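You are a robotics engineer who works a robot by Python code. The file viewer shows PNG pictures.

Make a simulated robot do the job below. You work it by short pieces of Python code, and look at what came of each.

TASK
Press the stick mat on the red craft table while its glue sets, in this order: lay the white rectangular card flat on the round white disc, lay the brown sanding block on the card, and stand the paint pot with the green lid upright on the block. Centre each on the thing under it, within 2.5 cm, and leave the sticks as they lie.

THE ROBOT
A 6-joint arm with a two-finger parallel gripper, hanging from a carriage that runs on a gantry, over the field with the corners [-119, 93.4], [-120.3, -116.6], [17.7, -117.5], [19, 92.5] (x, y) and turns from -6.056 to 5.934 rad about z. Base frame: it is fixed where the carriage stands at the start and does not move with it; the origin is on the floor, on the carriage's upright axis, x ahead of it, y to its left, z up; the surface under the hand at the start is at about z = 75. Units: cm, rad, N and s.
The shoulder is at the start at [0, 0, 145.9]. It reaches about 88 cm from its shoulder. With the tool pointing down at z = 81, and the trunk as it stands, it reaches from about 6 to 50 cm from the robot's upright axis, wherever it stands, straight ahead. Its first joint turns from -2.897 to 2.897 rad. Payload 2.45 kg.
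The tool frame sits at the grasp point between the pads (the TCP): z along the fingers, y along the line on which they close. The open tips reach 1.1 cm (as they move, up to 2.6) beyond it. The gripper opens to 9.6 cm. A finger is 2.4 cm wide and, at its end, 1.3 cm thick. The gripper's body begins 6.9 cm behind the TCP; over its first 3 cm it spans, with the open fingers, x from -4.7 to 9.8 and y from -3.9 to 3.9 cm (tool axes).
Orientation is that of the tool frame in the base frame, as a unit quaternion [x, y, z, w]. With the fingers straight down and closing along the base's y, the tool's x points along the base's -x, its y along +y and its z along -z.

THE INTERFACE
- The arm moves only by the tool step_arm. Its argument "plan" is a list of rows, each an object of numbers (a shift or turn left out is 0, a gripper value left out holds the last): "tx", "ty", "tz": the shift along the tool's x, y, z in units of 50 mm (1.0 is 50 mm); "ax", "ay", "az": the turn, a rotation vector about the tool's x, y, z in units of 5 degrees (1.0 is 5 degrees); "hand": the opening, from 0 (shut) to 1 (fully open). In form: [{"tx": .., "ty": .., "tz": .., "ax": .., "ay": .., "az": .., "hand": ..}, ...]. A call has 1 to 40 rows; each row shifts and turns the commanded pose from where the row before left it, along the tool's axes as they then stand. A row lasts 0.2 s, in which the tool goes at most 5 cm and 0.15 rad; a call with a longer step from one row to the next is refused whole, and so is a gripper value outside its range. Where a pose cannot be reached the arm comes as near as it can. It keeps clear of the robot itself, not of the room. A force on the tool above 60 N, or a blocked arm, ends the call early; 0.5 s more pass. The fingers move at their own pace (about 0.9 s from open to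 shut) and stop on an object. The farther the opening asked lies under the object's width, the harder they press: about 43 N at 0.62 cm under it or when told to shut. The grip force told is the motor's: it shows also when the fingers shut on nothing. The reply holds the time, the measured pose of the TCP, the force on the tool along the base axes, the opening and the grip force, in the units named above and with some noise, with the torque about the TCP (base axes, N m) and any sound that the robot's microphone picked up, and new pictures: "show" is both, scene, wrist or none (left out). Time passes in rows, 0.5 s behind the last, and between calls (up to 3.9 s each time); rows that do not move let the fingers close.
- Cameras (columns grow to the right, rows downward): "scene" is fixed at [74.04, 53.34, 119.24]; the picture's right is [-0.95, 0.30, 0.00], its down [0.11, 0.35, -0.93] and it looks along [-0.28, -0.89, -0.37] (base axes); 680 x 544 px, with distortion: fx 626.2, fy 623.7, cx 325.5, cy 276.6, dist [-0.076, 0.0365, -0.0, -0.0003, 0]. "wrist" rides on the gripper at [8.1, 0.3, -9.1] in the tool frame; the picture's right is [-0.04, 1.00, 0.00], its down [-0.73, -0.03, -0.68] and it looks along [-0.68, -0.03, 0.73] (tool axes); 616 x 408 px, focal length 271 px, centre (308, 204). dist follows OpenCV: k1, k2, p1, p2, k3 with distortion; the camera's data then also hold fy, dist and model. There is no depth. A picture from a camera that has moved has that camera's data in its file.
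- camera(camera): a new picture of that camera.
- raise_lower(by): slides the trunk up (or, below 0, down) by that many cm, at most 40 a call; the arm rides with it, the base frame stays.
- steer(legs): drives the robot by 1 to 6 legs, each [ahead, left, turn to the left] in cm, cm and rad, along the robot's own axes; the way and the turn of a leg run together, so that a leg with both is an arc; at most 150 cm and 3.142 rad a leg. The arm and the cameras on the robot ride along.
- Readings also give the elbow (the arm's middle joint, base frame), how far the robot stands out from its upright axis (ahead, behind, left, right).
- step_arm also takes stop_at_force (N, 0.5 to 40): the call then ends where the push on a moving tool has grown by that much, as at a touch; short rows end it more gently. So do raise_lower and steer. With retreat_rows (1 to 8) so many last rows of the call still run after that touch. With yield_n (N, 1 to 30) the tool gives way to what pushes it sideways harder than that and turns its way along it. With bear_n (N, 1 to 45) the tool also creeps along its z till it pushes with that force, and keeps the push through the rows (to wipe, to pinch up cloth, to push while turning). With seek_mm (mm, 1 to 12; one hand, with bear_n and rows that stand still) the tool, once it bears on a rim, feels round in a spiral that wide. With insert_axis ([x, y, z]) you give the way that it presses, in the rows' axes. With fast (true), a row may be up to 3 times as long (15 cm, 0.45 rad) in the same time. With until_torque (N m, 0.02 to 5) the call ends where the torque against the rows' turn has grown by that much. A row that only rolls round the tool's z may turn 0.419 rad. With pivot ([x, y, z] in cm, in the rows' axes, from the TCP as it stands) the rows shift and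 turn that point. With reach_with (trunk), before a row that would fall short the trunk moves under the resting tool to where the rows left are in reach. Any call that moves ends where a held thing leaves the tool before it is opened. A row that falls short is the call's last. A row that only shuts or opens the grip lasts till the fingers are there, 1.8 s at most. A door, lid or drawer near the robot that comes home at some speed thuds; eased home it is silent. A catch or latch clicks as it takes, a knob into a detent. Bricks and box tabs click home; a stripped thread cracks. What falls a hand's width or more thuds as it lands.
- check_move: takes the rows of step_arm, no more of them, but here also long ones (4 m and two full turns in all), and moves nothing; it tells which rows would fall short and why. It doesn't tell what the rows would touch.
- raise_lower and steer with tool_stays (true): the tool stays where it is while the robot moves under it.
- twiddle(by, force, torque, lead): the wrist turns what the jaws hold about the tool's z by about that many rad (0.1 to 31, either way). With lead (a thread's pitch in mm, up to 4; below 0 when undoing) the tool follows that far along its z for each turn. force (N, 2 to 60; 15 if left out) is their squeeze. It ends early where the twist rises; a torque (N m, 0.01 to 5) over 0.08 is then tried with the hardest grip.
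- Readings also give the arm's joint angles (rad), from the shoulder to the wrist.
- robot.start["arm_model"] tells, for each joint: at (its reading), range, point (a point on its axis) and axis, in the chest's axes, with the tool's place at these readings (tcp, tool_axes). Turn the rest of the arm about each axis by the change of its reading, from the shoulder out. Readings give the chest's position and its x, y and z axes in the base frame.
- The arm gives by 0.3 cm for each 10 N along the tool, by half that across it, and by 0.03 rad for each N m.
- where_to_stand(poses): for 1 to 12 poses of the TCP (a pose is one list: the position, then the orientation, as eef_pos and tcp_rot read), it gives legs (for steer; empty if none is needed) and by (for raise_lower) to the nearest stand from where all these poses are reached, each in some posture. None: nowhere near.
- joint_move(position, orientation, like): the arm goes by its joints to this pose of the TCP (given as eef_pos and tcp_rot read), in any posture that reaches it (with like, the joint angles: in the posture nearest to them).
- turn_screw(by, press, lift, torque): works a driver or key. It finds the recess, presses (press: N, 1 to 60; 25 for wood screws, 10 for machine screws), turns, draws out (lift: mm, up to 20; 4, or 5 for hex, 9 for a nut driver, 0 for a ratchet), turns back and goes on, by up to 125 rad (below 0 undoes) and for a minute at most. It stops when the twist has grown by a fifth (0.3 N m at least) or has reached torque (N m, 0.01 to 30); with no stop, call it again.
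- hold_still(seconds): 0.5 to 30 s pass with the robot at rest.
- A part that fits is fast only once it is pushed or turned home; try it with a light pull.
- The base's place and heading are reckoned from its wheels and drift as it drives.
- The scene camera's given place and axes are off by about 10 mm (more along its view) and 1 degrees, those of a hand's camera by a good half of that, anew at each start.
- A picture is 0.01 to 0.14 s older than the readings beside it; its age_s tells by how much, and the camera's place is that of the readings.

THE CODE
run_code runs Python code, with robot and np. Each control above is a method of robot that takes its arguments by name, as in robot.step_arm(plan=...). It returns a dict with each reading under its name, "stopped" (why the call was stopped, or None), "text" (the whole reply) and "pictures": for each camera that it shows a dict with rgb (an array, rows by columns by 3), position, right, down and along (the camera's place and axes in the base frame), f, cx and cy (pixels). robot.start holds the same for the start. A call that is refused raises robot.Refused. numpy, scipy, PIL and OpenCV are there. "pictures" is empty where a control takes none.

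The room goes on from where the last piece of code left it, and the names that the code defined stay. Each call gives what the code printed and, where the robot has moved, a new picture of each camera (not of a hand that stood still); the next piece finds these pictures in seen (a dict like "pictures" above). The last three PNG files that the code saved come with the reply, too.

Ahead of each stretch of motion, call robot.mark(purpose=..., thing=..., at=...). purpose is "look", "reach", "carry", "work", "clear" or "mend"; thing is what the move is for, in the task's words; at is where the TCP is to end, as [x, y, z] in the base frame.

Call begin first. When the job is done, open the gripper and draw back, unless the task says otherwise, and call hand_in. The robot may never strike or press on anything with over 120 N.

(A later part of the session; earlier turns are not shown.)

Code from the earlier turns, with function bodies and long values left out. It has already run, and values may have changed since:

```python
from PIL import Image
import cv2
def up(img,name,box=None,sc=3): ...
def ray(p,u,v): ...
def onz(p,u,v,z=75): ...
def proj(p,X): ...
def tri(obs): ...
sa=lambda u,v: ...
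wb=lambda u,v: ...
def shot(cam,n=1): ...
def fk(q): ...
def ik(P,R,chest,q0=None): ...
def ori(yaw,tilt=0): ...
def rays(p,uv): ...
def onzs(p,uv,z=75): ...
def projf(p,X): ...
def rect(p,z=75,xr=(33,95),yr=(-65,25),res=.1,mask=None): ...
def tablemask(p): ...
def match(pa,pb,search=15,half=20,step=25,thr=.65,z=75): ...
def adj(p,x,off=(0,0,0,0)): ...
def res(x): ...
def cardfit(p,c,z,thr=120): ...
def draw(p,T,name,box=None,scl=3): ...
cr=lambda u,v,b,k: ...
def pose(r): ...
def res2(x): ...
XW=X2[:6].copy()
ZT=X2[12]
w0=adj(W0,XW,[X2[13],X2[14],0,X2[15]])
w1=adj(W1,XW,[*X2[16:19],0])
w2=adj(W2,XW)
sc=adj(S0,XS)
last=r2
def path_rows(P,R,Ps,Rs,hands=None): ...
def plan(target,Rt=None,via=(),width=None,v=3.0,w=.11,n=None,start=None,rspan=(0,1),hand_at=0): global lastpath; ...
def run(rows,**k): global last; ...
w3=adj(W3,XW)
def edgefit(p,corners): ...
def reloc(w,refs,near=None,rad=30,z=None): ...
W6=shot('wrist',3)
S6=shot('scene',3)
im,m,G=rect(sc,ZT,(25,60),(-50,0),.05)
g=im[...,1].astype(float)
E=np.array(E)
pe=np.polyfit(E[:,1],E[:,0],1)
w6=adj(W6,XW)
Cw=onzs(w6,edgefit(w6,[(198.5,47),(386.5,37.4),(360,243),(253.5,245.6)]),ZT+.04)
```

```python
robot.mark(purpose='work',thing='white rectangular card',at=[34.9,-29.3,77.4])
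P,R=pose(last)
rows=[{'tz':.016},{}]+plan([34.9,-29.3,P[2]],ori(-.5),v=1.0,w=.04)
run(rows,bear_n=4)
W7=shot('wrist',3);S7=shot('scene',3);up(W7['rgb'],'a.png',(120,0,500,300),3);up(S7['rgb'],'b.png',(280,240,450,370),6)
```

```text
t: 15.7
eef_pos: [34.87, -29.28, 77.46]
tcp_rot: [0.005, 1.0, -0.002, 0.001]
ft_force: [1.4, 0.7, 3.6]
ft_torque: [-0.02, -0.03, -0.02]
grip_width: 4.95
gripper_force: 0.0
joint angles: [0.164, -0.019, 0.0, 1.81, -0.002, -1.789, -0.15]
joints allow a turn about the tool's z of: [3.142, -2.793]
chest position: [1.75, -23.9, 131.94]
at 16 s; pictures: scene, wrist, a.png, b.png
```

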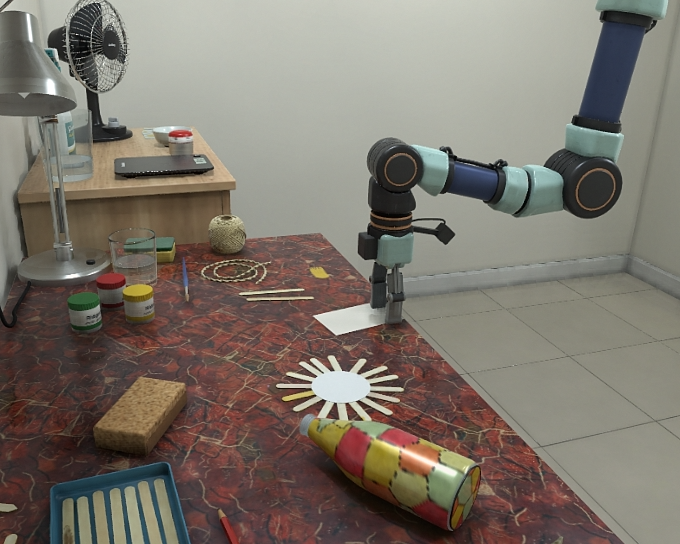

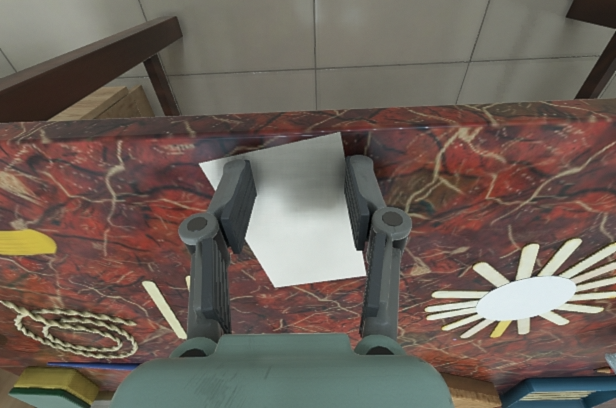

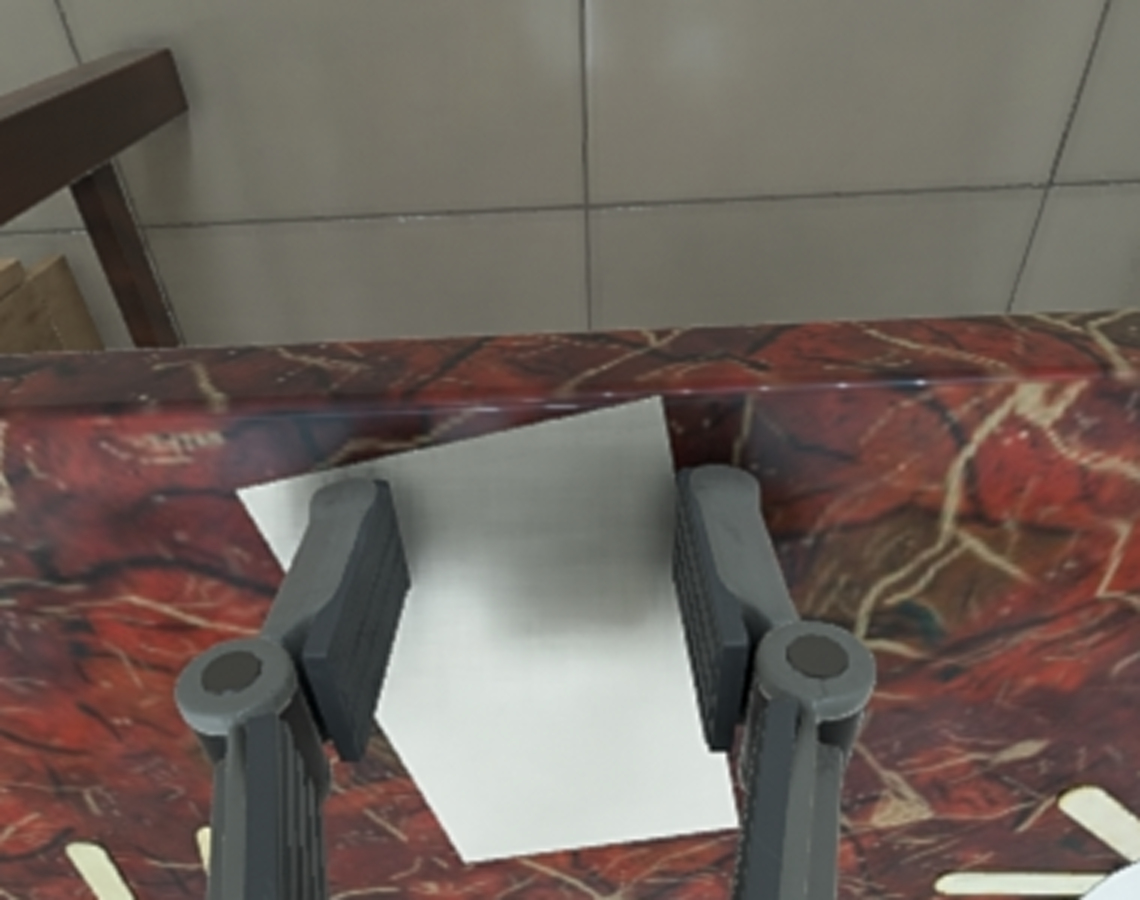

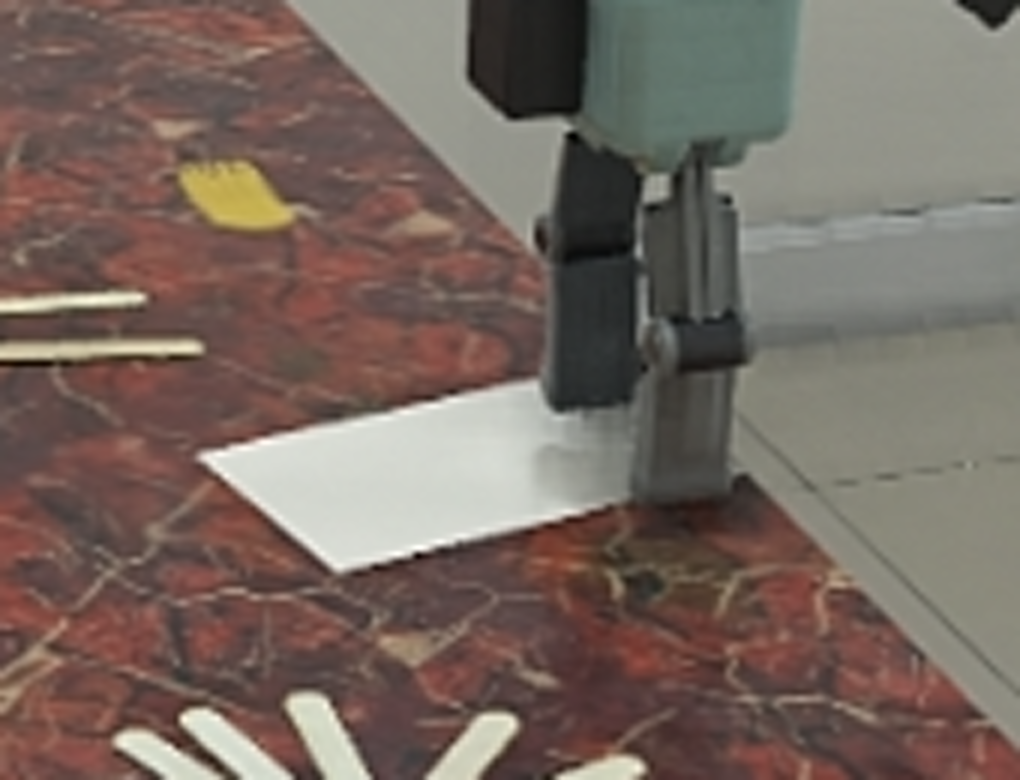

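```python
def cardpose(W,c,z=None):
    w=adj(W,XW);Cw=onzs(w,edgefit(w,c),ZT+.06 if z is None else z)
    d=(Cw[3]-Cw[0])+(Cw[2]-Cw[1]);yaw=np.degrees(np.arctan2(d[1],d[0]))
    print(Cw,Cw.mean(0),yaw,np.linalg.norm(Cw-np.roll(Cw,1,0),axis=1));return Cw.mean(0),yaw
w7=adj(W7,XW)
c=[cr(*q,(120,0),3) for q in((236,490),(660,396),(738,825),(466,863))]
Cw=onzs(w7,c,ZT+.06);d=(Cw[3]-Cw[0])+(Cw[2]-Cw[1]);print(Cw,Cw.mean(0),np.degrees(np.arctan2(d[1],d[0])))
print(onzs(w7,[cr(*q,(120,0),3) for q in((100,415),(480,403),(920,381))],ZT))
```

```text
[[ 33.76 -34.47  74.96]
 [ 32.32 -27.11  74.96]
 [ 44.61 -24.74  74.96]
 [ 46.14 -32.07  74.96]] [ 39.21 -29.6   74.96] 10.92153845180065
[[ 32.25 -36.26  74.9 ]
 [ 32.34 -30.01  74.9 ]
 [ 32.3  -23.    74.9 ]]
at 16 s; pictures: none, as the robot has not moved
```

```python
robot.mark(purpose='reach',thing='white rectangular card',at=[43.9,-28.7,77.5])
P,R=pose(last)
run(plan([43.9,-28.7,77.95],ori(11),via=[[35,-29.3,80],[43.8,-28.7,79.5]],width=4.2,v=2.2,w=.06))
robot.mark(purpose='work',thing='white rectangular card',at=[38.3,-29.2,77.5])
run([{'tz':.03}]*7,stop_at_force=4)
P,R=pose(last)
run([{'tz':.02},{}]+plan([38.3,-29.2,P[2]],ori(-1),v=1.0,w=.04),bear_n=5)
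W8=shot('wrist',3);S8=shot('scene',3);up(W8['rgb'],'a.png',(120,0,500,300),3)
```

```text
t: 17.3
eef_pos: [43.87, -28.6, 77.91]
tcp_rot: [-0.097, 0.995, 0.004, 0.001]
ft_force: [0.9, 0.0, 0.6]
ft_torque: [0.01, -0.03, 0.05]
grip_width: 4.24
gripper_force: 0.1
joint angles: [0.122, 0.236, 0.0, 1.506, 0.01, -1.744, -0.309]
joints allow a turn about the tool's z of: [3.316, -2.618]
chest position: [1.73, -23.88, 131.94]

t: 18.8
eef_pos: [43.92, -28.65, 77.62]
tcp_rot: [-0.097, 0.995, 0.004, 0.0]
ft_force: [-0.3, 0.9, 1.2]
ft_torque: [-0.06, -0.03, 0.0]
grip_width: 4.24
gripper_force: 0.0
joint angles: [0.122, 0.236, 0.0, 1.497, 0.009, -1.737, -0.309]
joints allow a turn about the tool's z of: [3.316, -2.618]
chest position: [1.73, -23.88, 131.94]
stopped in row 5: the force on the tool changed by as much as was asked; the commanded pose now lies on the row's line, as far along as the tool got

t: 21.2
eef_pos: [38.37, -29.22, 77.56]
tcp_rot: [0.008, 1.0, 0.001, 0.0]
ft_force: [0.5, -0.3, 5.6]
ft_torque: [-0.04, -0.05, 0.09]
grip_width: 4.24
gripper_force: 0.4
joint angles: [0.15, 0.077, 0.0, 1.702, 0.002, -1.778, -0.129]
joints allow a turn about the tool's z of: [3.142, -2.793]
chest position: [1.96, -23.9, 132.01]
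at 21 s; pictures: scene, wrist, a.png
```

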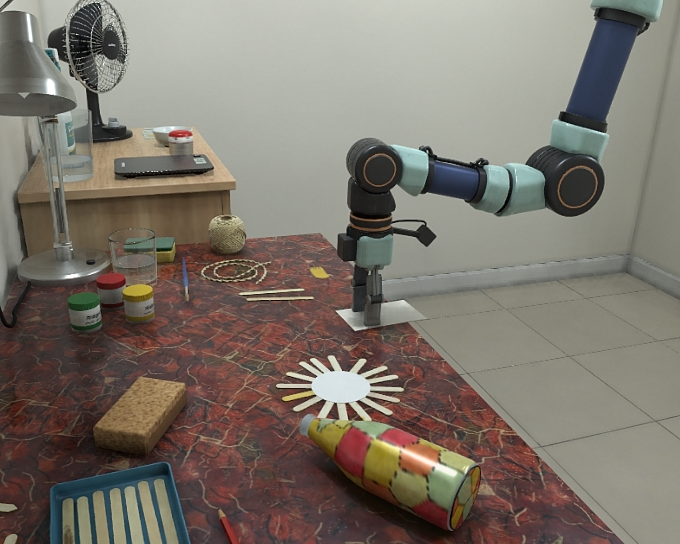

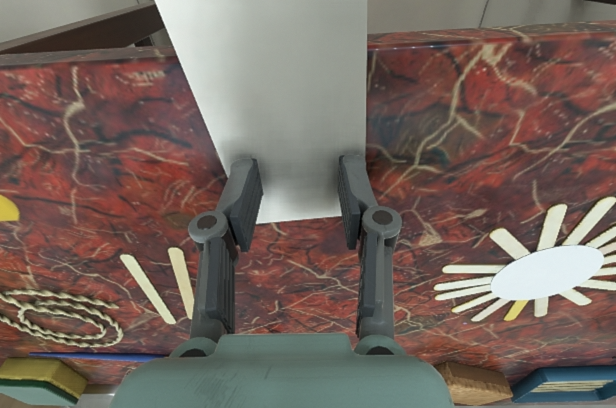

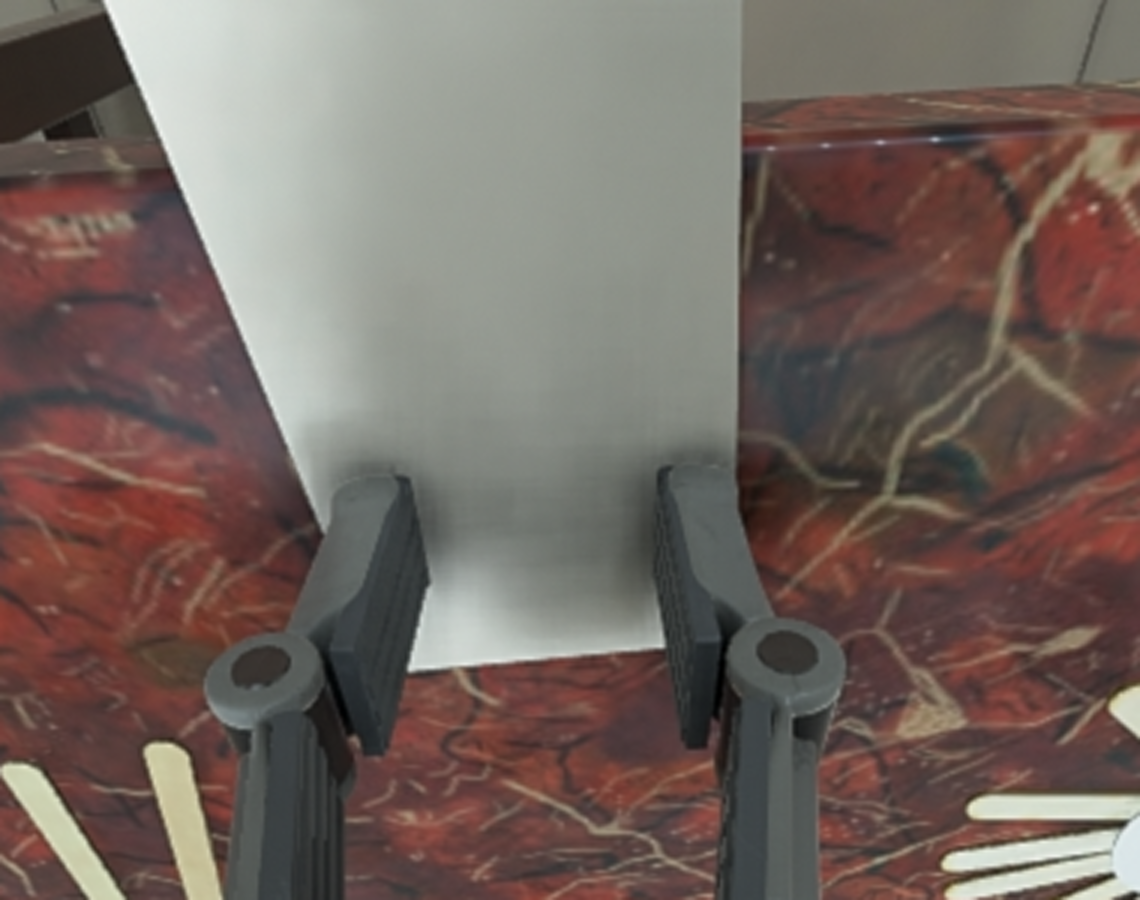

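```python
def card3(W,L,Rr,F,box=(120,0),k=3):
    w=adj(W,XW);f=lambda q:onzs(w,[cr(*a,box,k) for a in q],ZT+.06)[:,:2]
    L,Rr,F=f(L),f(Rr),f(F);d=(L[1]-L[0])+(Rr[1]-Rr[0]);d/=np.linalg.norm(d);n=np.array([-d[1],d[0]])
    c=n*(L.mean(0)+Rr.mean(0))@n/2 if False else n*((L.mean(0)+Rr.mean(0))@n/2)+d*(F.mean(0)@d-6.27)
    print(c,np.degrees(np.arctan2(d[1],d[0])),(Rr.mean(0)-L.mean(0))@n);return c,np.degrees(np.arctan2(d[1],d[0]))
card3(W8,[(105,2),(318,522)],[(742,2),(736,465)],[(412,671),(660,647)])
print(onzs(adj(W8,XW),[cr(*q,(120,0),3) for q in((50,174),(880,143))],ZT))
```

```text
[ 35.49 -29.49] 4.1312673374321545 7.536703295242888
[[ 32.13 -35.23  74.9 ]
 [ 32.39 -24.1   74.9 ]]
at 21 s; pictures: none, as the robot has not moved
```

```python
robot.mark(purpose='work',thing='white rectangular card',at=[36.75,-29.3,77.5])
P,R=pose(last)
run(plan([36.75,-29.35,P[2]],ori(-4),n=4),bear_n=5)
W9=shot('wrist',3);S9=shot('scene',3);up(W9['rgb'],'a.png',(120,0,500,300),3)
```

```text
t: 22.4
eef_pos: [36.69, -29.22, 77.55]
tcp_rot: [0.035, 0.999, -0.001, 0.001]
ft_force: [1.0, -1.5, 4.8]
ft_torque: [0.01, -0.01, 0.0]
grip_width: 4.24
gripper_force: 0.7
joint angles: [0.161, 0.03, 0.0, 1.756, -0.002, -1.784, -0.086]
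joints allow a turn about the tool's z of: [2.967, -2.793]
chest position: [1.93, -23.91, 132.01]
at 22 s; pictures: scene, wrist, a.png
```

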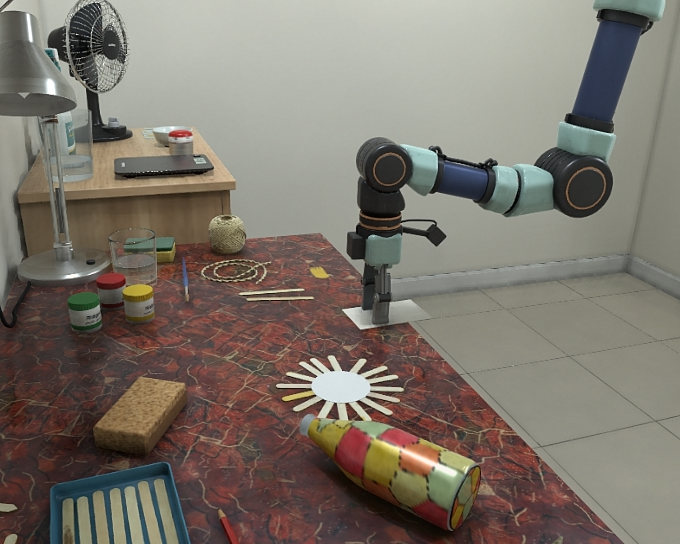

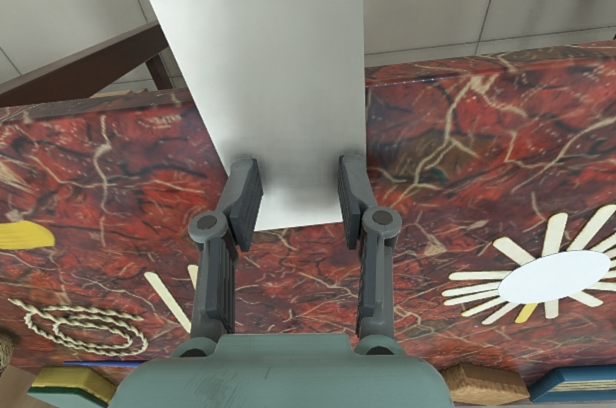

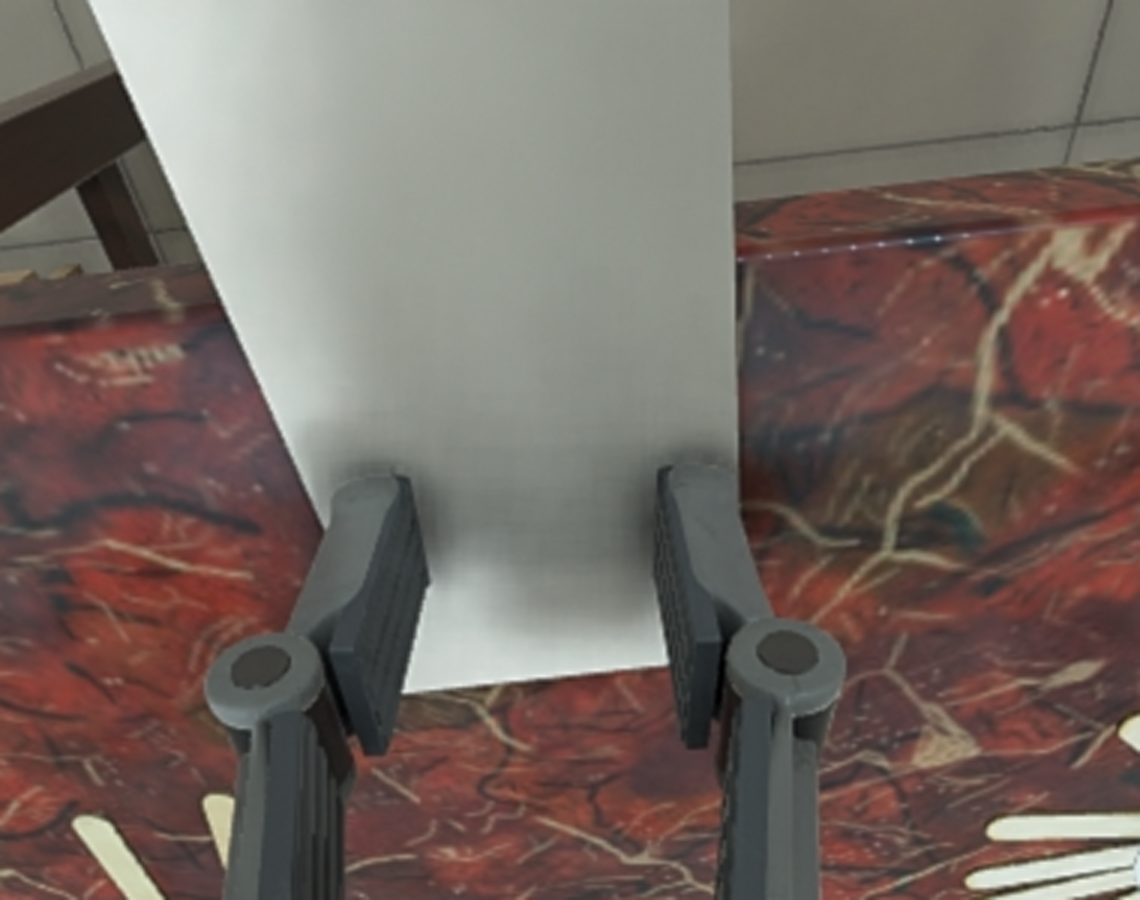

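```python
c,yaw=card3(W9,[(89,2),(319,522)],[(729,2),(737,465)],[(404,693),(665,665)])
print(onzs(adj(W9,XW),[cr(*q,(120,0),3) for q in((50,325),(880,245))],ZT))
assert 33.8<c[0]<34.8
g=c-4.05*np.array([np.cos(np.radians(yaw)),np.sin(np.radians(yaw))]);print(g)
robot.mark(purpose='reach',thing='white rectangular card',at=[*map(float,g),76.55])
P,R=pose(last)
rows=plan([*g,76.7],ori(yaw),via=[[P[0],P[1],79.8],[*g,80],[*g,78.5]],width=8.8,n=9,hand_at=1,rspan=(.1,.8))
print(lastpath[0])
run(rows)
W10=shot('wrist',3);S10=shot('scene',3);up(W10['rgb'],'a.png',(120,80,500,320),4);up(S10['rgb'],'b.png',(320,260,460,350),8)
```

```text
[ 34.51 -29.53] 2.6269214028285393 7.537577695666841
[[ 32.24 -36.2   74.9 ]
 [ 32.4  -23.78  74.9 ]]
[ 30.47 -29.72]
[[ 36.56 -29.23  78.06]
 [ 35.97 -29.28  78.66]
 [ 34.98 -29.36  79.08]
 [ 33.78 -29.45  79.28]
 [ 32.52 -29.55  79.23]
 [ 31.37 -29.65  78.85]
 [ 30.65 -29.7   78.06]
 [ 30.48 -29.72  77.23]
 [ 30.47 -29.72  76.7 ]]
t: 24.7
eef_pos: [30.42, -29.7, 76.69]
tcp_rot: [-0.021, 1.0, 0.0, -0.002]
ft_force: [-0.1, 0.6, -0.1]
ft_torque: [-0.01, 0.02, -0.01]
grip_width: 8.75
gripper_force: 0.1
joint angles: [0.206, -0.141, 0.0, 1.911, -0.002, -1.772, -0.241]
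joints allow a turn about the tool's z of: [3.142, -2.618]
chest position: [1.84, -23.82, 132.03]
at 25 s; pictures: scene, wrist, a.png, b.png
```

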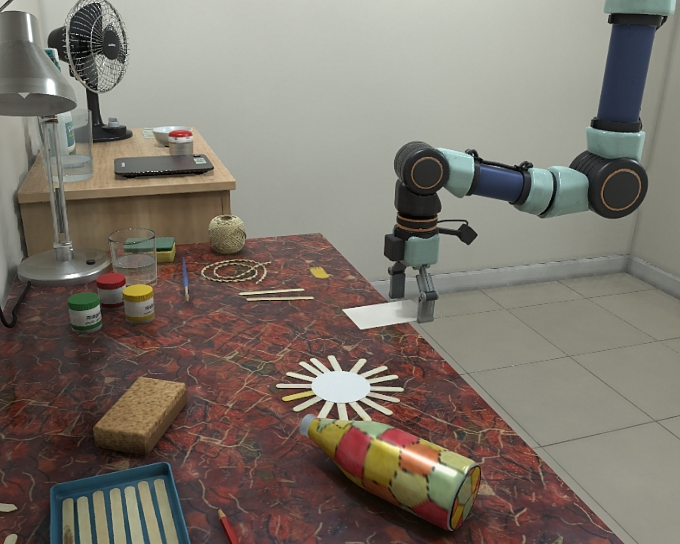

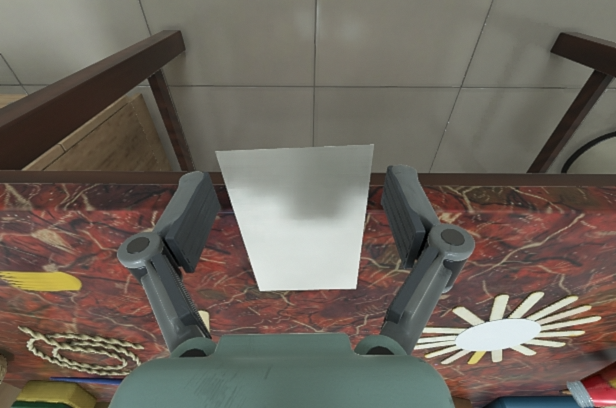

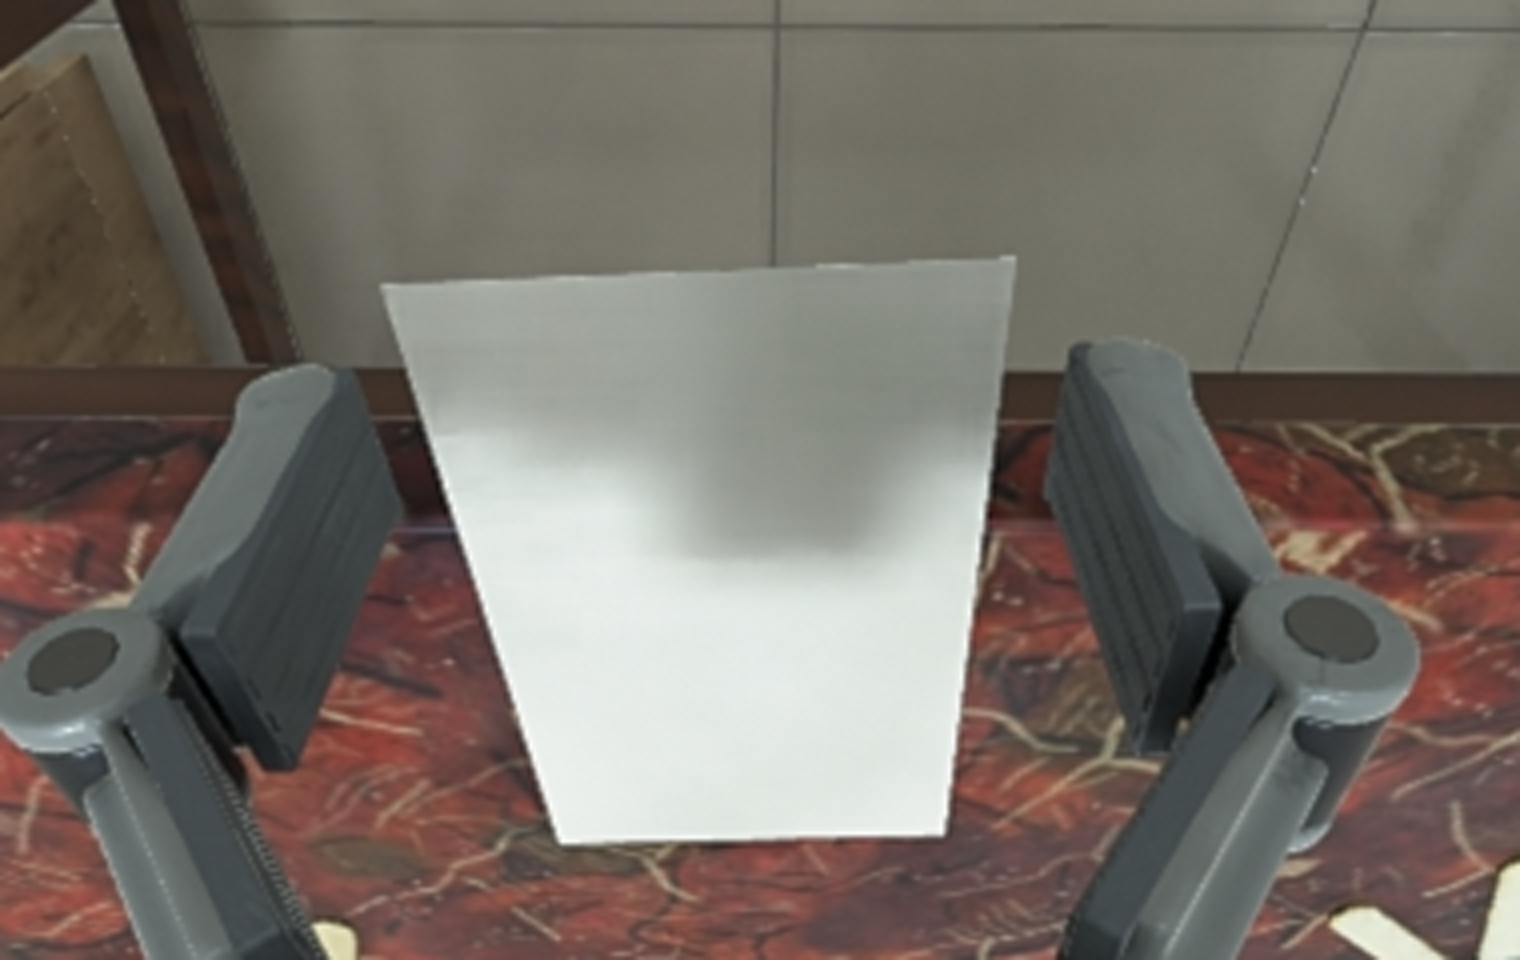

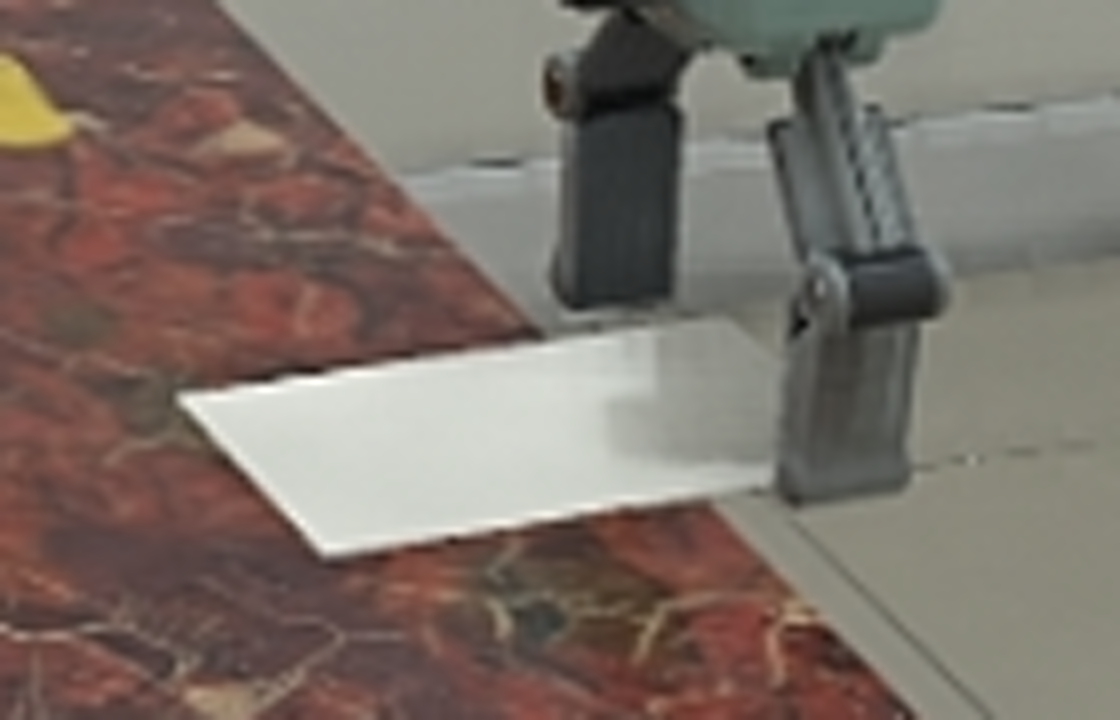

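```python
run([{'tz':.05},{'hand':7.2/9.6},{},{}])
W11=shot('wrist',3);S11=shot('scene',3);up(W11['rgb'],'a.png',(120,80,500,320),4);up(S11['rgb'],'b.png',(320,260,460,350),8)
```

```text
t: 25.9
eef_pos: [30.33, -29.78, 76.44]
tcp_rot: [-0.023, 1.0, -0.002, -0.001]
ft_force: [0.4, 1.0, 0.4]
mean force: [-0.02, -0.17, 0.95]
ft_torque: [-0.03, -0.06, -0.04]
grip_width: 7.6
gripper_force: 20.4
joint angles: [0.208, -0.143, 0.0, 1.904, -0.003, -1.763, -0.248]
joints allow a turn about the tool's z of: [3.142, -2.618]
chest position: [1.84, -23.82, 132.03]
at 26 s; pictures: scene, wrist, a.png, b.png
```

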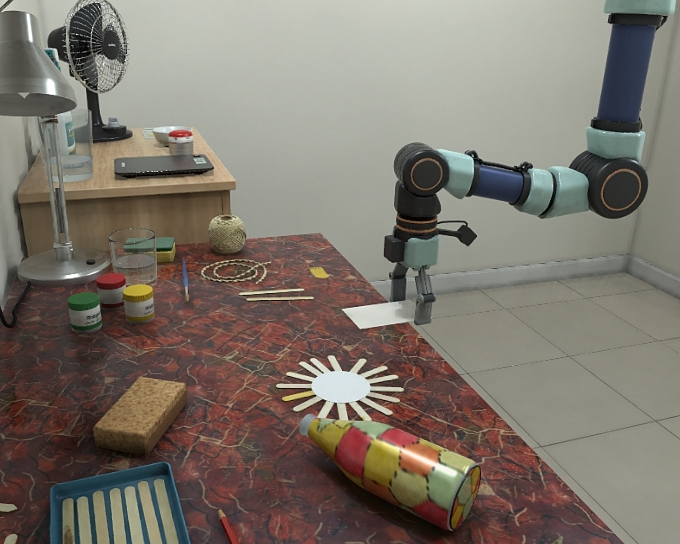

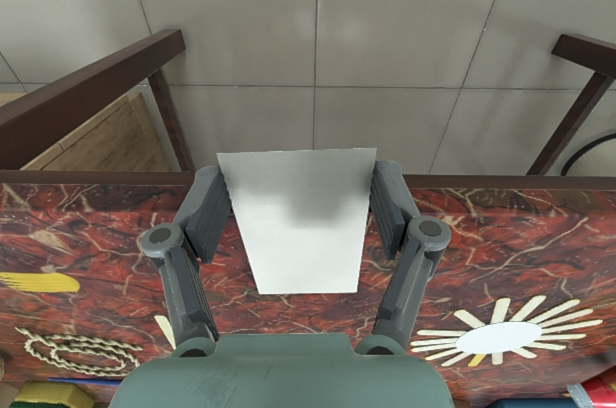

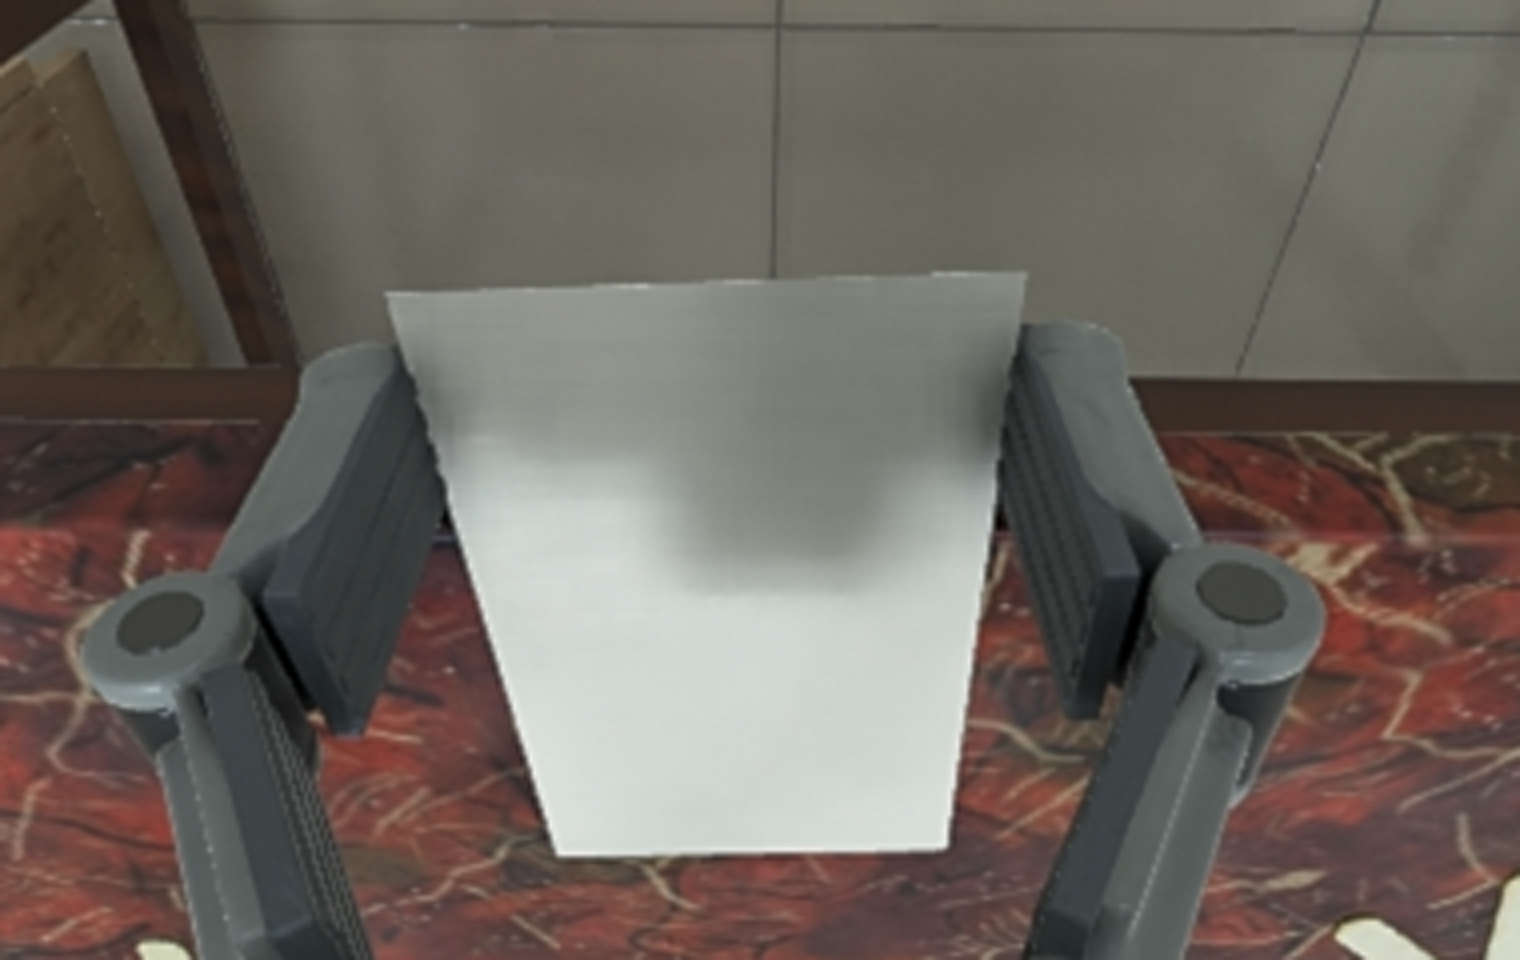

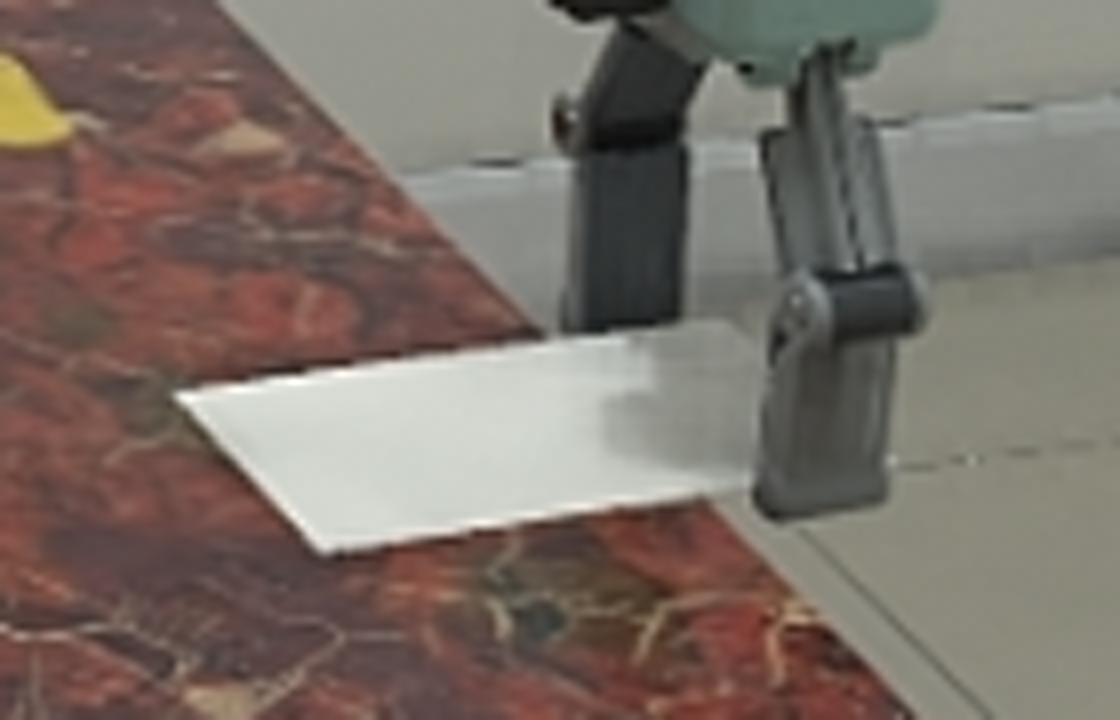

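```python
w11=adj(W11,XW)
refs=[w2]
views={'w0':reloc(w0,[w2],rad=40),'w1':reloc(w1,[w2],rad=40),'w2':w2,'w3':reloc(w3,[w2],rad=35),'w8':reloc(adj(W8,XW),[w2,w3],rad=40)}
def discfit(p,z):
    im,m,G=rect(p,z,(40,58),(-20,-2),.025)
    f=im.astype(float);g=((f[...,2]>150)&(f[...,2]-f[...,0]>-6)).astype(np.uint8)
    g=cv2.morphologyEx(g,cv2.MORPH_OPEN,cv2.getStructuringElement(cv2.MORPH_ELLIPSE,(121,121)))
    n,l=cv2.connectedComponents(g);k=l==l[360,360]
    return G[k].mean(0),np.sqrt(k.sum()/np.pi)*.025,im
ims=[]
for z in (0,.2,.4):
    print(z)
    for k,p in views.items():
        c_,r_,im=discfit(p,ZT+z);print(k,c_,round(r_,2))
        if z==.2: ims.append(im[::2,::2])
Image.fromarray(np.hstack(ims)).save('a.png')
P,R=pose(last)
Cw=onzs(w11,[cr(*q,(120,80),4) for q in((386,292),(1027,271),(948,850),(555,857))],ZT+.06);print((Cw-P)@R,(Cw.mean(0)-P)@R)
```

```text
reloc 238 [-0.1   0.01 -0.05  0.02  0.11 -0.02] 0.04
reloc 451 [-0.04  0.04  0.    0.05  0.04 -0.05] 0.03
reloc 140 [0.13 0.15 0.02 0.09 0.08 0.07] 0.07
reloc 201 [-0.14 -0.01  0.26 -0.35  0.19 -0.22] 0.4
0
w0 [ 49.09 -10.79  74.9 ] 3.88
w1 [ 49.08 -10.66  74.9 ] 3.85
w2 [ 49.13 -10.58  74.9 ] 3.87
w3 [ 49.26 -10.32  74.9 ] 3.9
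w8 [ 49.29 -10.67  74.9 ] 3.88
0.2
w0 [ 49.02 -10.74  75.1 ] 3.86
w1 [ 49.02 -10.74  75.1 ] 3.83
w2 [ 49.04 -10.71  75.1 ] 3.83
w3 [ 49.06 -10.65  75.1 ] 3.84
w8 [ 48.96 -10.96  75.1 ] 3.81
0.4
w0 [ 48.95 -10.69  75.3 ] 3.84
w1 [ 48.96 -10.82  75.3 ] 3.81
w2 [ 48.94 -10.85  75.3 ] 3.79
w3 [ 48.86 -10.99  75.3 ] 3.77
w8 [ 48.63 -11.26  75.3 ] 3.75
[[  2.24  -3.73   1.5 ]
 [  2.22   3.71   1.47]
 [-10.5    3.8    1.45]
 [-10.51  -3.87   1.48]] [-4.14 -0.02  1.47]
at 26 s; pictures: a.png
```

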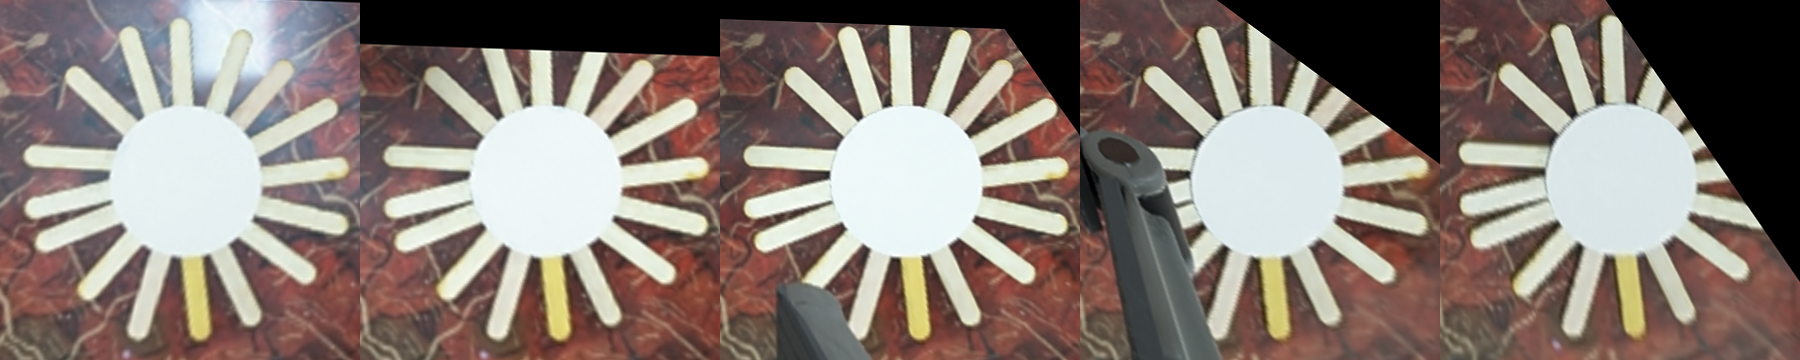

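```python
DISC=np.array([49.02,-10.73]);RP=ori(25,-2.5);cT=np.array([-4.12,0,1.47])
tp=np.r_[DISC-(RP@cT)[:2],77.35];print(tp)
robot.mark(purpose='carry',thing='white rectangular card',at=tp.tolist())
P,R=pose(last)
rows=plan(tp+[0,0,1.2],RP,via=[P+[0,0,3],P+[0,0,7],tp+[0,0,5]],v=2.4,w=.06,rspan=(.1,.95))
print(lastpath[0])
run(rows)
W12=shot('wrist',3);S12=shot('scene',3);up(W12['rgb'],'a.png',(120,80,500,340),4);up(S12['rgb'],'b.png',(260,320,420,440),8)
```

```text
[ 45.35 -12.44  77.35]
[[ 30.35 -29.76  77.28]
 [ 30.56 -29.52  78.46]
 [ 31.23 -28.74  79.63]
 [ 32.29 -27.51  80.5 ]
 [ 33.59 -26.02  81.07]
 [ 35.01 -24.37  81.42]
 [ 36.52 -22.64  81.6 ]
 [ 38.05 -20.87  81.63]
 [ 39.55 -19.13  81.53]
 [ 40.99 -17.47  81.31]
 [ 42.32 -15.93  80.98]
 [ 43.5  -14.58  80.54]
 [ 44.46 -13.47  79.98]
 [ 45.12 -12.7   79.29]
 [ 45.35 -12.44  78.55]]
t: 29.3
eef_pos: [45.28, -12.46, 78.35]
tcp_rot: [-0.217, 0.976, -0.003, -0.021]
ft_force: [-0.5, -0.4, 0.5]
ft_torque: [0.01, -0.02, 0.02]
grip_width: 7.6
gripper_force: 20.4
joint angles: [-0.253, 0.339, 0.0, 1.377, -0.005, -1.759, -0.178]
joints allow a turn about the tool's z of: [3.142, -2.793]
chest position: [1.84, -23.82, 132.03]
at 29 s; pictures: scene, wrist, a.png, b.png
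```

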